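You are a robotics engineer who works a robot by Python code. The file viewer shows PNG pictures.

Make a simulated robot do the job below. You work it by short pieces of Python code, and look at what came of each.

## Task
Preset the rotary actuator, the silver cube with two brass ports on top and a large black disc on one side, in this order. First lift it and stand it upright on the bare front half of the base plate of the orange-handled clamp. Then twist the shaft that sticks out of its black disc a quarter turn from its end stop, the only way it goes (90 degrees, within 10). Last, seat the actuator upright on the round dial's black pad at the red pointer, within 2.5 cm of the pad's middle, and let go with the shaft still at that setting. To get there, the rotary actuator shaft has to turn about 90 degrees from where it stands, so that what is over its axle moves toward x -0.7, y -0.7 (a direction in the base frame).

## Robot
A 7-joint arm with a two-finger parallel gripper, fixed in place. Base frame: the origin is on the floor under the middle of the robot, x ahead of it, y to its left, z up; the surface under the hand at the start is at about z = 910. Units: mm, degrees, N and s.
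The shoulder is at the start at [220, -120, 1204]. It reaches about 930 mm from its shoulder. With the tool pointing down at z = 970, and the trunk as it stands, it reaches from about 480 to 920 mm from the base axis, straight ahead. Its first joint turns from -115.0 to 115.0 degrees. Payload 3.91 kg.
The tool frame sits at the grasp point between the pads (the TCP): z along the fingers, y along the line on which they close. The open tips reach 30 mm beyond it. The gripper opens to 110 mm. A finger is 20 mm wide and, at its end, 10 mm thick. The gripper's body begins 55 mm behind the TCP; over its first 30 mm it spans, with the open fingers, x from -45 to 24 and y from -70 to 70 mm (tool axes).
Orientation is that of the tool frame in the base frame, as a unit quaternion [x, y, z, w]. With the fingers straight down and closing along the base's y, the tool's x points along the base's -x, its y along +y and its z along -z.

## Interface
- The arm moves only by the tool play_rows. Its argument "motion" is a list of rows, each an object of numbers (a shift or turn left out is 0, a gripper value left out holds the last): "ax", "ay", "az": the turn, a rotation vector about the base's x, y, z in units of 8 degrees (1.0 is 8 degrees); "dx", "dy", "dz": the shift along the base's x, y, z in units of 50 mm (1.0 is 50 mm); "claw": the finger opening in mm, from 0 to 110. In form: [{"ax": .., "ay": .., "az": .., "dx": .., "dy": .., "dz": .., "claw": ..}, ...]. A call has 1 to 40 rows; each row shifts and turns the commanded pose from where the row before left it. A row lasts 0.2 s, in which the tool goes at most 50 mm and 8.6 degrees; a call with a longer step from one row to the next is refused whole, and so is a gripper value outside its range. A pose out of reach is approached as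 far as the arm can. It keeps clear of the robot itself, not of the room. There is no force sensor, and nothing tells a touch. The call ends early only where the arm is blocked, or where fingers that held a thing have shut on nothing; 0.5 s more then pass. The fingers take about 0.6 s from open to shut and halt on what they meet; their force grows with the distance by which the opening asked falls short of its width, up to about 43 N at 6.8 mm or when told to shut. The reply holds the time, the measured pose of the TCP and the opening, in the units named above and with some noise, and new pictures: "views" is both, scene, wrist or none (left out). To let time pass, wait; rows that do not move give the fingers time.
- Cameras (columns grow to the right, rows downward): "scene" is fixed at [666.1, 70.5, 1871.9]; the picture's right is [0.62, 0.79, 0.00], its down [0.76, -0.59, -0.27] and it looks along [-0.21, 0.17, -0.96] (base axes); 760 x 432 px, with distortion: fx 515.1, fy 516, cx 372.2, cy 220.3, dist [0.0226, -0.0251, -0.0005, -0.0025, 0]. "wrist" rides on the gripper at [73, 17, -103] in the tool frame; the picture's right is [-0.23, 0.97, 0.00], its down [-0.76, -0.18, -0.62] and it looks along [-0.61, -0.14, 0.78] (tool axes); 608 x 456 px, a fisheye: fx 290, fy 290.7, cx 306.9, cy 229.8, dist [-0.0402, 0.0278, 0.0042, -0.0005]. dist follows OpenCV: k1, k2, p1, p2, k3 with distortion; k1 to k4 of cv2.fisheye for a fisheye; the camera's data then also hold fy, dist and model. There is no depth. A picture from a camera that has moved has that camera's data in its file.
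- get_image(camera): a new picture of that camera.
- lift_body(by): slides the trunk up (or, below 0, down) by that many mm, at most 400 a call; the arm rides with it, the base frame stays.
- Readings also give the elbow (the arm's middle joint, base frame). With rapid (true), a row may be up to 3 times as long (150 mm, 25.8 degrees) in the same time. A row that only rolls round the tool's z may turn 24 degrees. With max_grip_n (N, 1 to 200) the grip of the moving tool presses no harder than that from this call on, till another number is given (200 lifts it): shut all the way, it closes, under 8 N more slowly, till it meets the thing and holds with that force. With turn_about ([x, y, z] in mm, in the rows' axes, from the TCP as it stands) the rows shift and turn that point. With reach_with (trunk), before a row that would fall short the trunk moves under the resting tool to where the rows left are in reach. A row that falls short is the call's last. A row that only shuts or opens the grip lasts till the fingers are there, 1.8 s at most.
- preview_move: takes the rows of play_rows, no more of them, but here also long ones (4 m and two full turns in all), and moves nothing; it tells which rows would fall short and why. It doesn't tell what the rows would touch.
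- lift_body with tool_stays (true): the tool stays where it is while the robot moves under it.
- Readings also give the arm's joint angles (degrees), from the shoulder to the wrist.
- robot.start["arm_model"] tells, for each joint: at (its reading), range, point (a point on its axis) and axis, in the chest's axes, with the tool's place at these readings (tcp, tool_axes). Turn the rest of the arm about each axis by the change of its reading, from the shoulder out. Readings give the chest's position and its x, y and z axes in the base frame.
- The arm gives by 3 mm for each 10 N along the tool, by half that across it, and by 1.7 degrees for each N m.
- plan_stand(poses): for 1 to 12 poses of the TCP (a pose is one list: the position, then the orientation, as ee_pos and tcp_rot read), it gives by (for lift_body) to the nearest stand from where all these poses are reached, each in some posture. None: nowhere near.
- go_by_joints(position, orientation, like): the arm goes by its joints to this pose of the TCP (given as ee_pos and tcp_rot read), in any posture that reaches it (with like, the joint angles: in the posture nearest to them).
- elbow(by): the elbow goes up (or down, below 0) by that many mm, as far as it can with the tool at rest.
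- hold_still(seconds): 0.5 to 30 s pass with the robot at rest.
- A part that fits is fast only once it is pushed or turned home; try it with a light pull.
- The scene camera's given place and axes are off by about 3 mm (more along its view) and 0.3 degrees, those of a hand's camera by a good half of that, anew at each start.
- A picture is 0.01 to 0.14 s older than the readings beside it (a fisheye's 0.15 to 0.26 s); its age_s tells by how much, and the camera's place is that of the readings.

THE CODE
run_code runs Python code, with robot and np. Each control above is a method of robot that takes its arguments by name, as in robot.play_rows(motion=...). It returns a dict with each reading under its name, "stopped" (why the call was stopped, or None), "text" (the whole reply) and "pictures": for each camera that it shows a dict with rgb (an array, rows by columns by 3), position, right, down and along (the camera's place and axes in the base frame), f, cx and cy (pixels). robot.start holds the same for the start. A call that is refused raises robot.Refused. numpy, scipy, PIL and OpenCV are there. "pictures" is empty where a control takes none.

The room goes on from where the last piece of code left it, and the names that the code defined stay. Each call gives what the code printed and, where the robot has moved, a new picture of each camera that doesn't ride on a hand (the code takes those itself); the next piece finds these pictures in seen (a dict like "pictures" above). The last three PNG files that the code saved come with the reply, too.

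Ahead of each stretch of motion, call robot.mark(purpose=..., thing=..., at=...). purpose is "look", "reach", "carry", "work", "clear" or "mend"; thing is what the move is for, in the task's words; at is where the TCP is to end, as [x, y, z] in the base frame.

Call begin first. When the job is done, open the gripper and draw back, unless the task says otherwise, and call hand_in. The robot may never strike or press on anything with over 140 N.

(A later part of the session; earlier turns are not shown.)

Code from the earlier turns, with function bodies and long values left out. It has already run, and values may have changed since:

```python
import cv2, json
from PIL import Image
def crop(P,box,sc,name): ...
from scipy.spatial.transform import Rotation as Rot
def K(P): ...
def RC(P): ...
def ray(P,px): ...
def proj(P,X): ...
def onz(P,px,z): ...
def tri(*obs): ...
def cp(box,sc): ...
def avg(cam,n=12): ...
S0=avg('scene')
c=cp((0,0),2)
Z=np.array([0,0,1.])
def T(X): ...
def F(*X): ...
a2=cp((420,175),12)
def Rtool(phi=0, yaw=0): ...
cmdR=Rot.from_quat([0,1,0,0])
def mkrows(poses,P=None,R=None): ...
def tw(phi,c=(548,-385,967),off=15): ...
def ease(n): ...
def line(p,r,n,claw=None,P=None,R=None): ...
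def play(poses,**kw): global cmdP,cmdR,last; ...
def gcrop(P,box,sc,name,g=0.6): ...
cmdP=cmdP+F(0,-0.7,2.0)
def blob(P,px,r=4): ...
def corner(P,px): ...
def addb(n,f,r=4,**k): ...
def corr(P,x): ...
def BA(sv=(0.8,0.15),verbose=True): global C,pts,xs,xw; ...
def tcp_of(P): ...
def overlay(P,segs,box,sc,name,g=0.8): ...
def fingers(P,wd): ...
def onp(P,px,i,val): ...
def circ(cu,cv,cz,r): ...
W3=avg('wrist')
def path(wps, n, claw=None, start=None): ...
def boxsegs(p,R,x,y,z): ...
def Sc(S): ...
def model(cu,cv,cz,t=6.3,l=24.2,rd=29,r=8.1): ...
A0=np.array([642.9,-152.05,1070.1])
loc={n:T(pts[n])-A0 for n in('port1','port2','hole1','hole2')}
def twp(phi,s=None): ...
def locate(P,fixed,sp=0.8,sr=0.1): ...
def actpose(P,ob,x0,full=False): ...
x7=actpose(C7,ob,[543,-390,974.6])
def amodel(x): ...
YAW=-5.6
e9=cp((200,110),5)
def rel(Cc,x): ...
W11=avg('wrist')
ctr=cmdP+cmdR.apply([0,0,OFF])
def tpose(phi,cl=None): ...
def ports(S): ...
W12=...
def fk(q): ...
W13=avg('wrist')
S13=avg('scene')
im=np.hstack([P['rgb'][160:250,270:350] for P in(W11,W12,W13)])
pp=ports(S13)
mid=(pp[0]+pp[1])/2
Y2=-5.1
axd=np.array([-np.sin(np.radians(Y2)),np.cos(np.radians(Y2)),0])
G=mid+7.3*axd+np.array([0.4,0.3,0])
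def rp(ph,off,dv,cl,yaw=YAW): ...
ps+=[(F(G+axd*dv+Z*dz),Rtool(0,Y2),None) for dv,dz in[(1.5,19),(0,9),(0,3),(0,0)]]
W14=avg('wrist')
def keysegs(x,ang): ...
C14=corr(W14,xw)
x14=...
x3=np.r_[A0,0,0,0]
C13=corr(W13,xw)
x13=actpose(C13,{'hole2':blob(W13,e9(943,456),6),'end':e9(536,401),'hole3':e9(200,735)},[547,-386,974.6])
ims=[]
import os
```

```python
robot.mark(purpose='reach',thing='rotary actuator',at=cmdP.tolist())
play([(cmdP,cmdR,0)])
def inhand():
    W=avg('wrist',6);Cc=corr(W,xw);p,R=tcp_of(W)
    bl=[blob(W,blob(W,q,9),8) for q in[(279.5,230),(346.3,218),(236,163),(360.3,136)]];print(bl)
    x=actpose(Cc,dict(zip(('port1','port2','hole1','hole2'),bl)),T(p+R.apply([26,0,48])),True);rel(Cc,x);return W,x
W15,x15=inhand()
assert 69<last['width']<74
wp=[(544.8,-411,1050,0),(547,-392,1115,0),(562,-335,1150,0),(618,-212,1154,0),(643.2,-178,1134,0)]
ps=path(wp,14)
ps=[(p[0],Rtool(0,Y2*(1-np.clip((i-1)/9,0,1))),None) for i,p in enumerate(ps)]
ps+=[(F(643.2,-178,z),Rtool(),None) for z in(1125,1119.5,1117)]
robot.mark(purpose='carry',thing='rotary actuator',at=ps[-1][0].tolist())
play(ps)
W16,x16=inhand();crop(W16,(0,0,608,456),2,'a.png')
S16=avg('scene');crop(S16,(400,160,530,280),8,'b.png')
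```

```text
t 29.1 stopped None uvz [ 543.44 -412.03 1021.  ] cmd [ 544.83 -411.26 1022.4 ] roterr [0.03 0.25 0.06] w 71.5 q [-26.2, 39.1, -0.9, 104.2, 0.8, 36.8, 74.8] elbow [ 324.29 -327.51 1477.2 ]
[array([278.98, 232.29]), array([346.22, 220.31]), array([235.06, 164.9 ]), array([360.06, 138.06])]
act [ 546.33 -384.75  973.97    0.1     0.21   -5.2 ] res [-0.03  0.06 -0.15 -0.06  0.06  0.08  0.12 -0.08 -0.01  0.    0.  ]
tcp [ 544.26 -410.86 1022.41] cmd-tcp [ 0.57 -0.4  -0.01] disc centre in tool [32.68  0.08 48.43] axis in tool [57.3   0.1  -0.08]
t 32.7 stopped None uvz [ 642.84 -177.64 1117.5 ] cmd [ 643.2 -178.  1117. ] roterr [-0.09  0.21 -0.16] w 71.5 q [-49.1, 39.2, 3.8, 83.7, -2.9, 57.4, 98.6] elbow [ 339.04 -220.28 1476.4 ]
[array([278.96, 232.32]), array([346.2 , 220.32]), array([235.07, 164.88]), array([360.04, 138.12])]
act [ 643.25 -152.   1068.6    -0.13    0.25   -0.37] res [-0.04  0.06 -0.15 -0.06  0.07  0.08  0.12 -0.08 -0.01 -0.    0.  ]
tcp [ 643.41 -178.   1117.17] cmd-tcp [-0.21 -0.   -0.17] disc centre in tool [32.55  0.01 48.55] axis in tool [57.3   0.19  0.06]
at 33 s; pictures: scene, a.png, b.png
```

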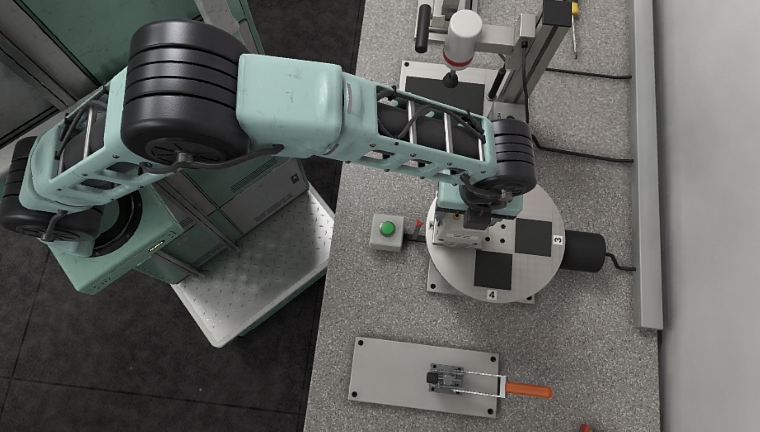

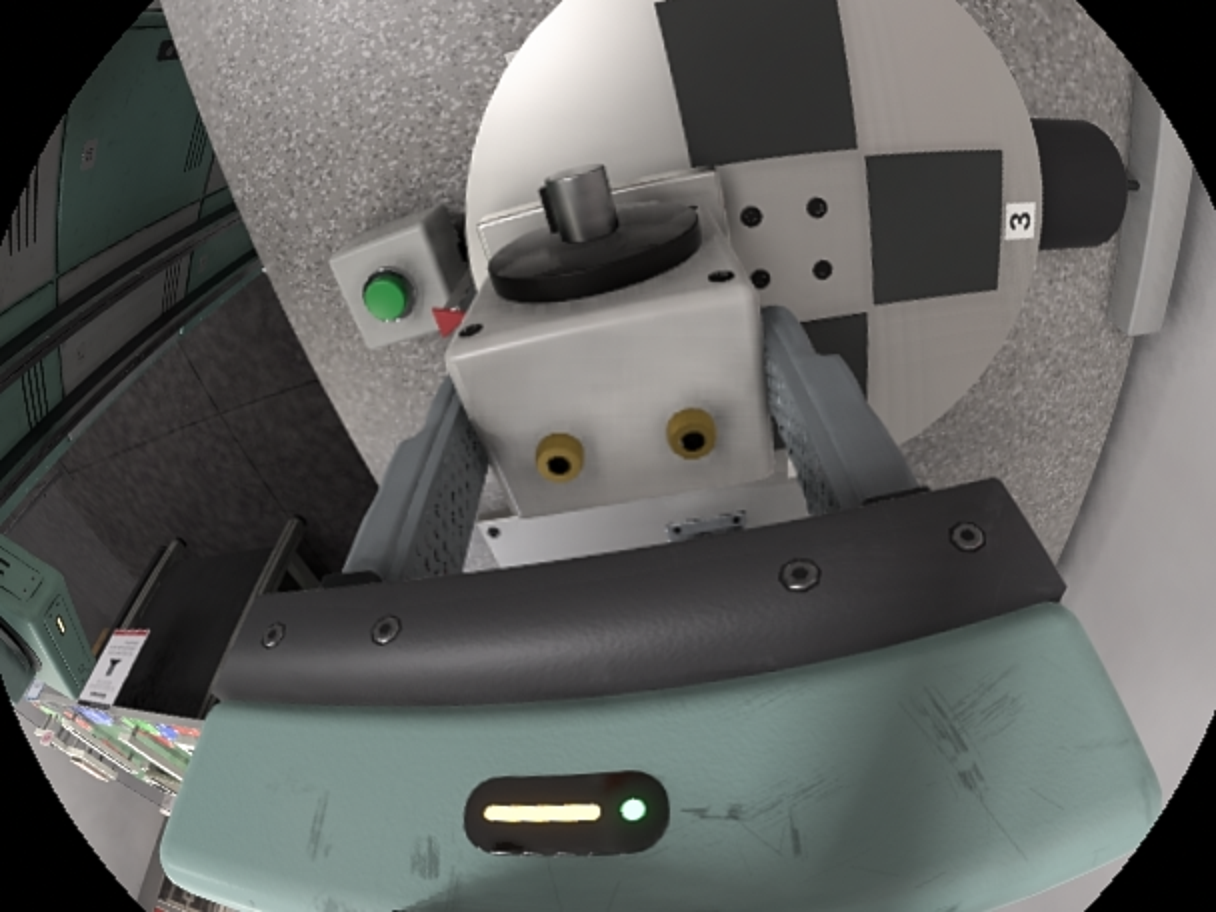

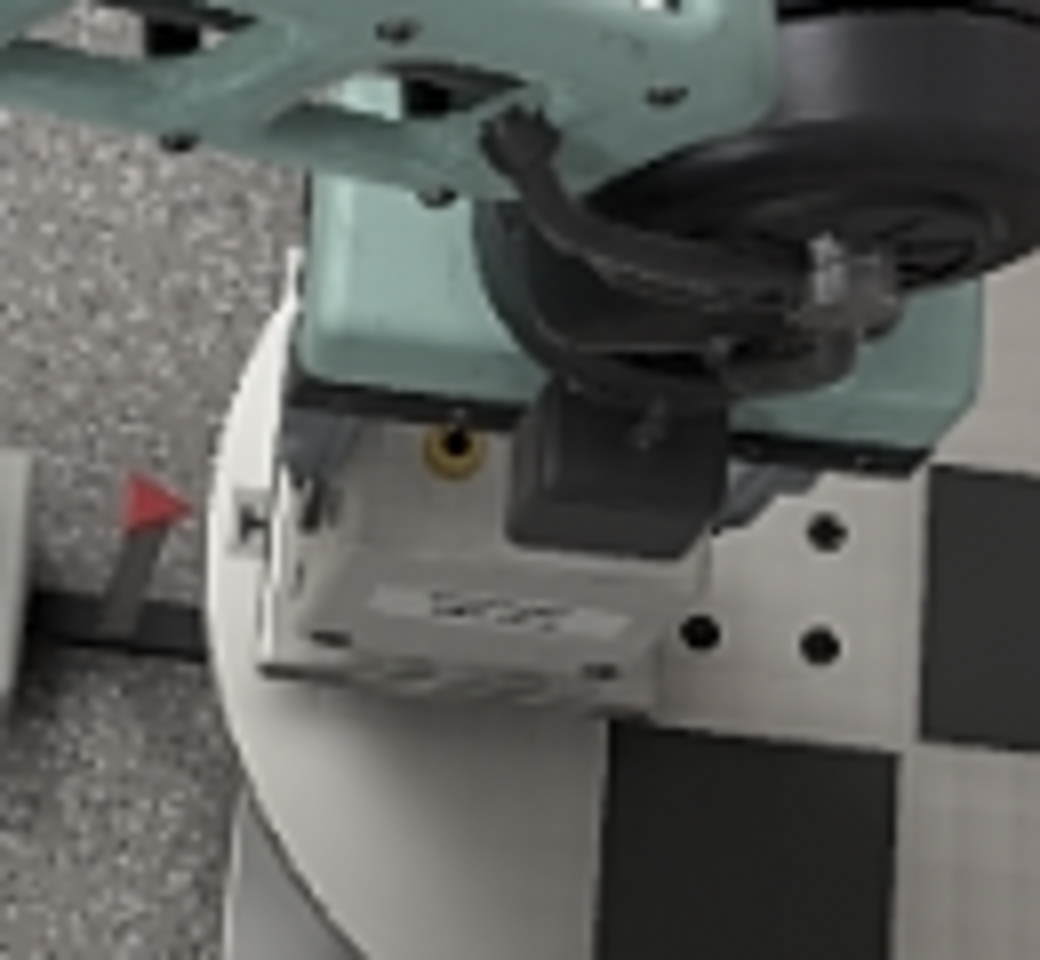

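```python
robot.mark(purpose='clear',thing='rotary actuator',at=F(575,-120,1225).tolist())
play([(cmdP,cmdR,100)])
assert last['width']>95
play(path([(643.2,-178,1165,0),(620,-158,1205,0),(575,-120,1225,0)],7))
W17=avg('wrist');S17=avg('scene');crop(W17,(0,0,608,456),2,'a.png')
for S_ in(S0,S17):print([T(onz(C['S'],blob(S_,a2(*q),3),1115.2)) for q in[(447,488),(697,515)]])
Image.fromarray(np.hstack([cv2.resize(S_['rgb'][0:432,320:660],None,fx=2,fy=2,interpolation=cv2.INTER_CUBIC) for S_ in(S0,S17)])).save('b.png')
C17=corr(W17,xw)
ob={n:blob(W17,proj(C17,F(A0+loc[n]))[0],5) for n in('port1','port2','hole1','hole3')}
x17=actpose(C17,ob,A0);q=proj(C17,F(A0+[0,15,0]))[0].astype(int)
overlay(C17,keysegs(x17,-90),(q[0]-35,q[1]-30,q[0]+35,q[1]+40),12,'c.png',0.6)
```

```text
t 33.7 stopped None uvz [ 643.69 -176.51 1116.2 ] cmd [ 643.2 -178.  1117. ] roterr [-0.03  0.36 -0.16] w 99.8 q [-49.1, 39.3, 3.8, 83.7, -2.9, 57.3, 98.6] elbow [ 340.03 -221.41 1474.5 ]
t 35.7 stopped None uvz [ 572.41 -119.21 1224.5 ] cmd [ 575. -120. 1225.] roterr [-0.09  0.21 -0.16] w 99.8 q [-55.3, 24.6, 4.9, 89.8, -2.2, 65.9, 105.6] elbow [ 263.57 -200.02 1533.2 ]
[array([ 626.75, -185.32, 1115.2 ]), array([ 658.69, -185.46, 1115.2 ])]
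[array([ 626.37, -185.02, 1115.2 ]), array([ 658.05, -185.16, 1115.2 ])]
act [ 644.15 -152.03 1070.03   -0.19   -0.31   -0.73] res [ 0.62  0.65  0.66  0.67  1.22  0.28 -2.92 -1.59 -0.22 -0.56 -0.92]
at 36 s; pictures: scene, a.png, b.png, c.png
```

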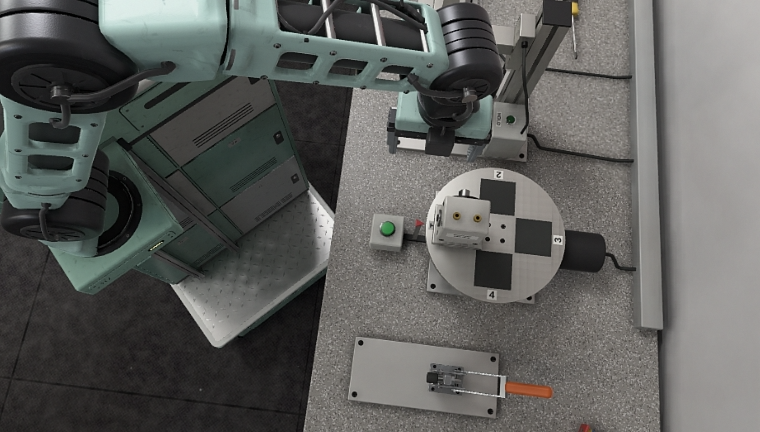

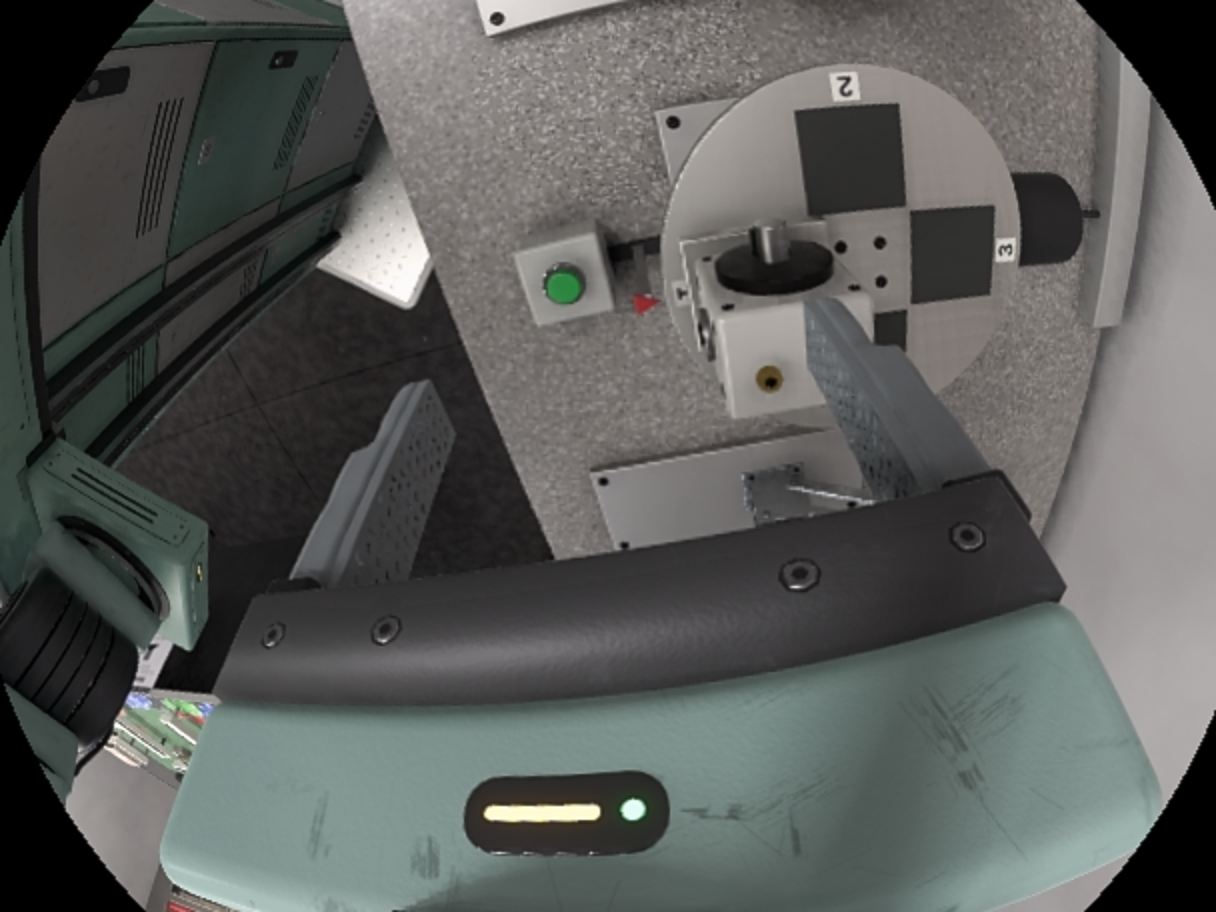

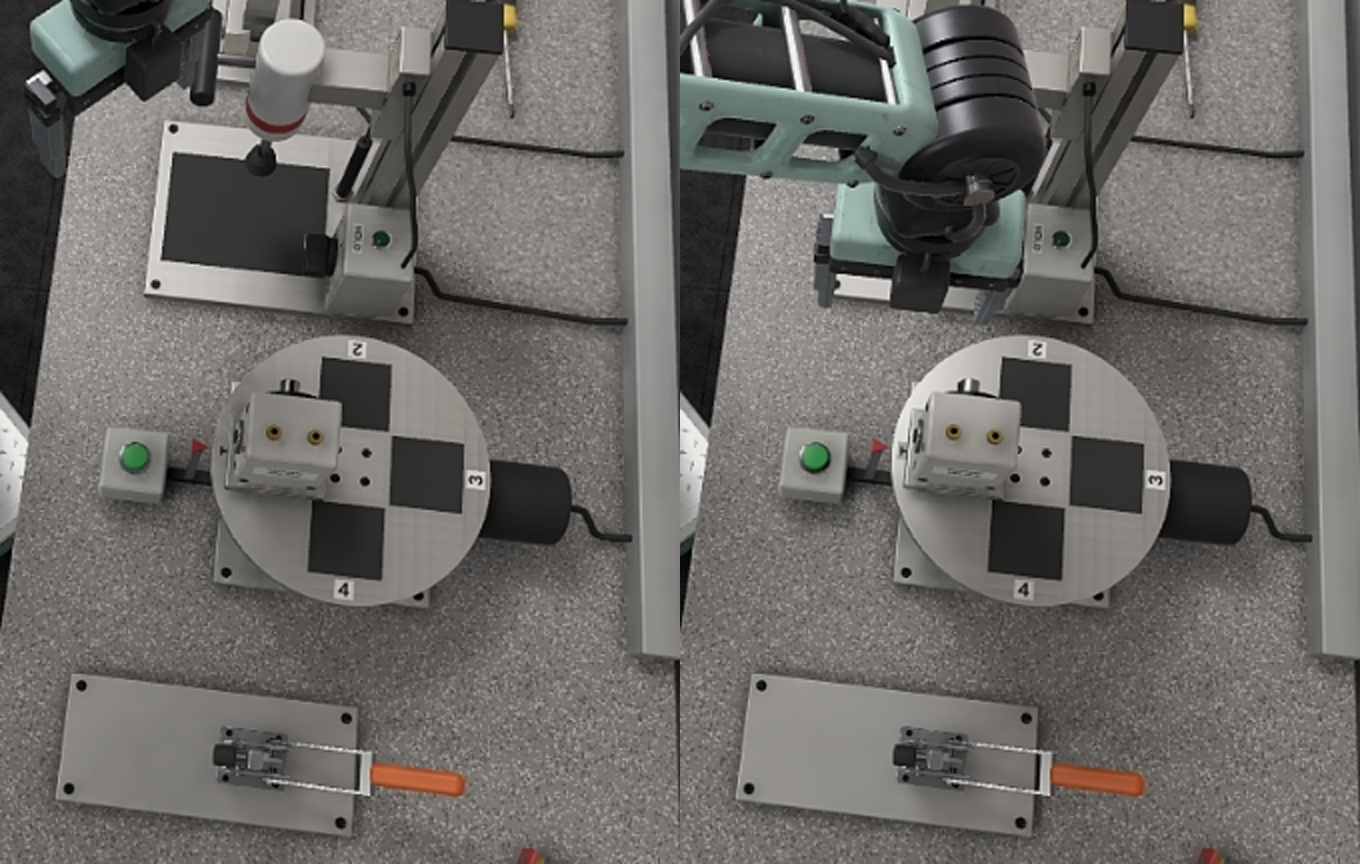

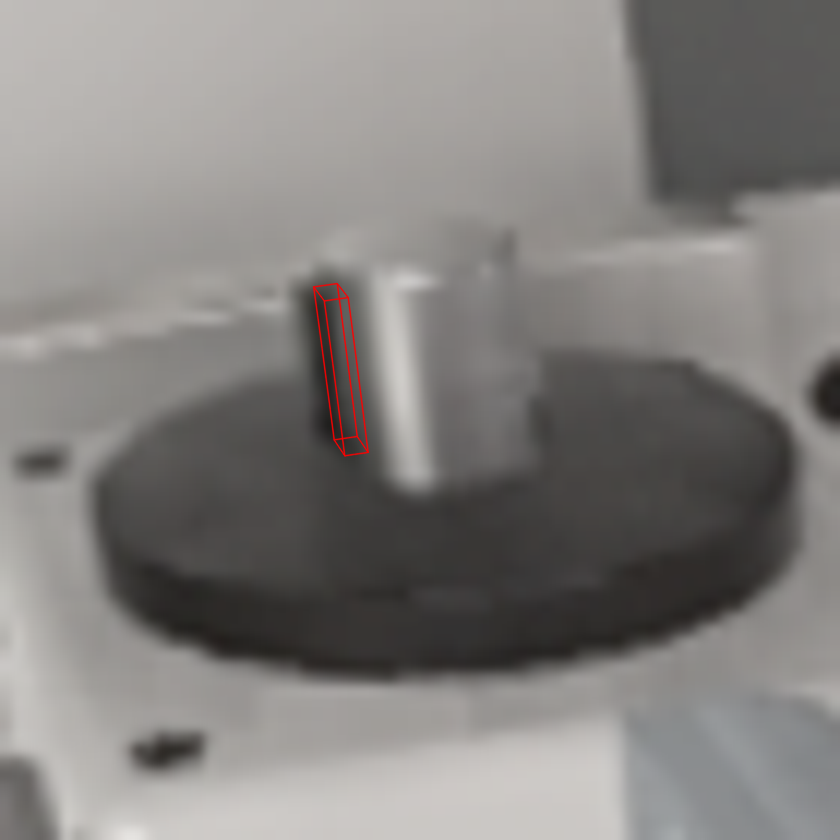

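```python
e17=cp((q[0]-35,q[1]-30),12)
ob={'port1':blob(W17,c(771,382),4),'hole1':e17(168,750),'hole3':e17(40,462),'hole2':blob(W17,c(854,288),4)}
x17=actpose(C17,ob,A0,True)
ims=[]
for Cc,x,bx in[(corr(W16,xw),x16,(262,75,322,135)),(C17,x17,(q[0]-30,q[1]-30,q[0]+30,q[1]+30))]:
    overlay(Cc,keysegs(x,-90)+amodel(x)[2:4],bx,11,'t.png',0.55);ims.append(np.array(Image.open('t.png')))
os.remove('t.png');Image.fromarray(np.hstack(ims)).save('a.png')
gcrop({'rgb':np.hstack([P['rgb'][75:135,262:322] for P in(W14,W15,W16)])},(0,0,180,60),8,'b.png')
```

```text
act [ 642.87 -151.45 1069.08    0.16    0.41   -0.32] res [-0.12  0.01  0.09  0.04 -0.    0.01  0.03 -0.07 -0.02  0.    0.01]
at 36 s; pictures: a.png, b.png
```

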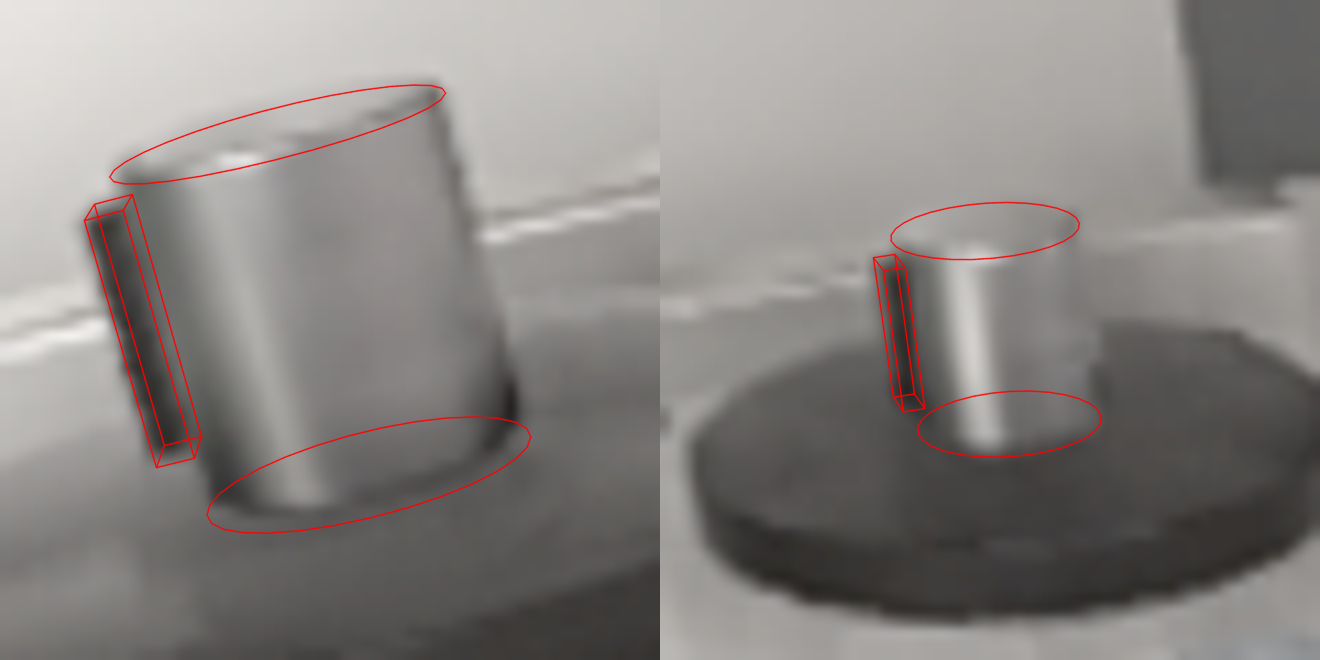

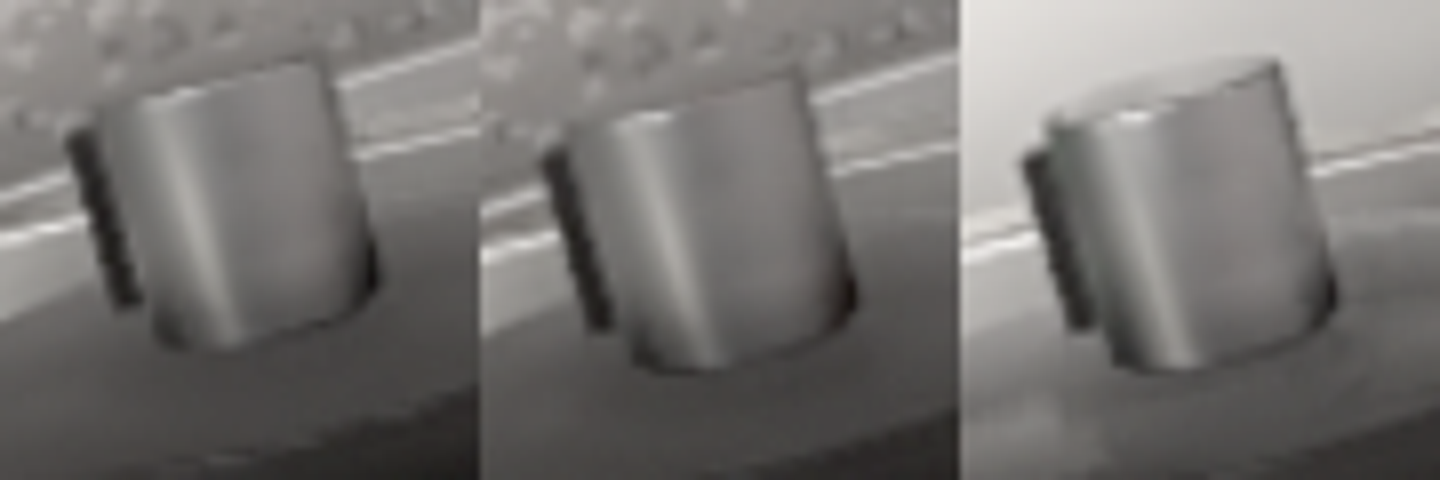

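Request:
hand_in()

```text
Handed in.
```

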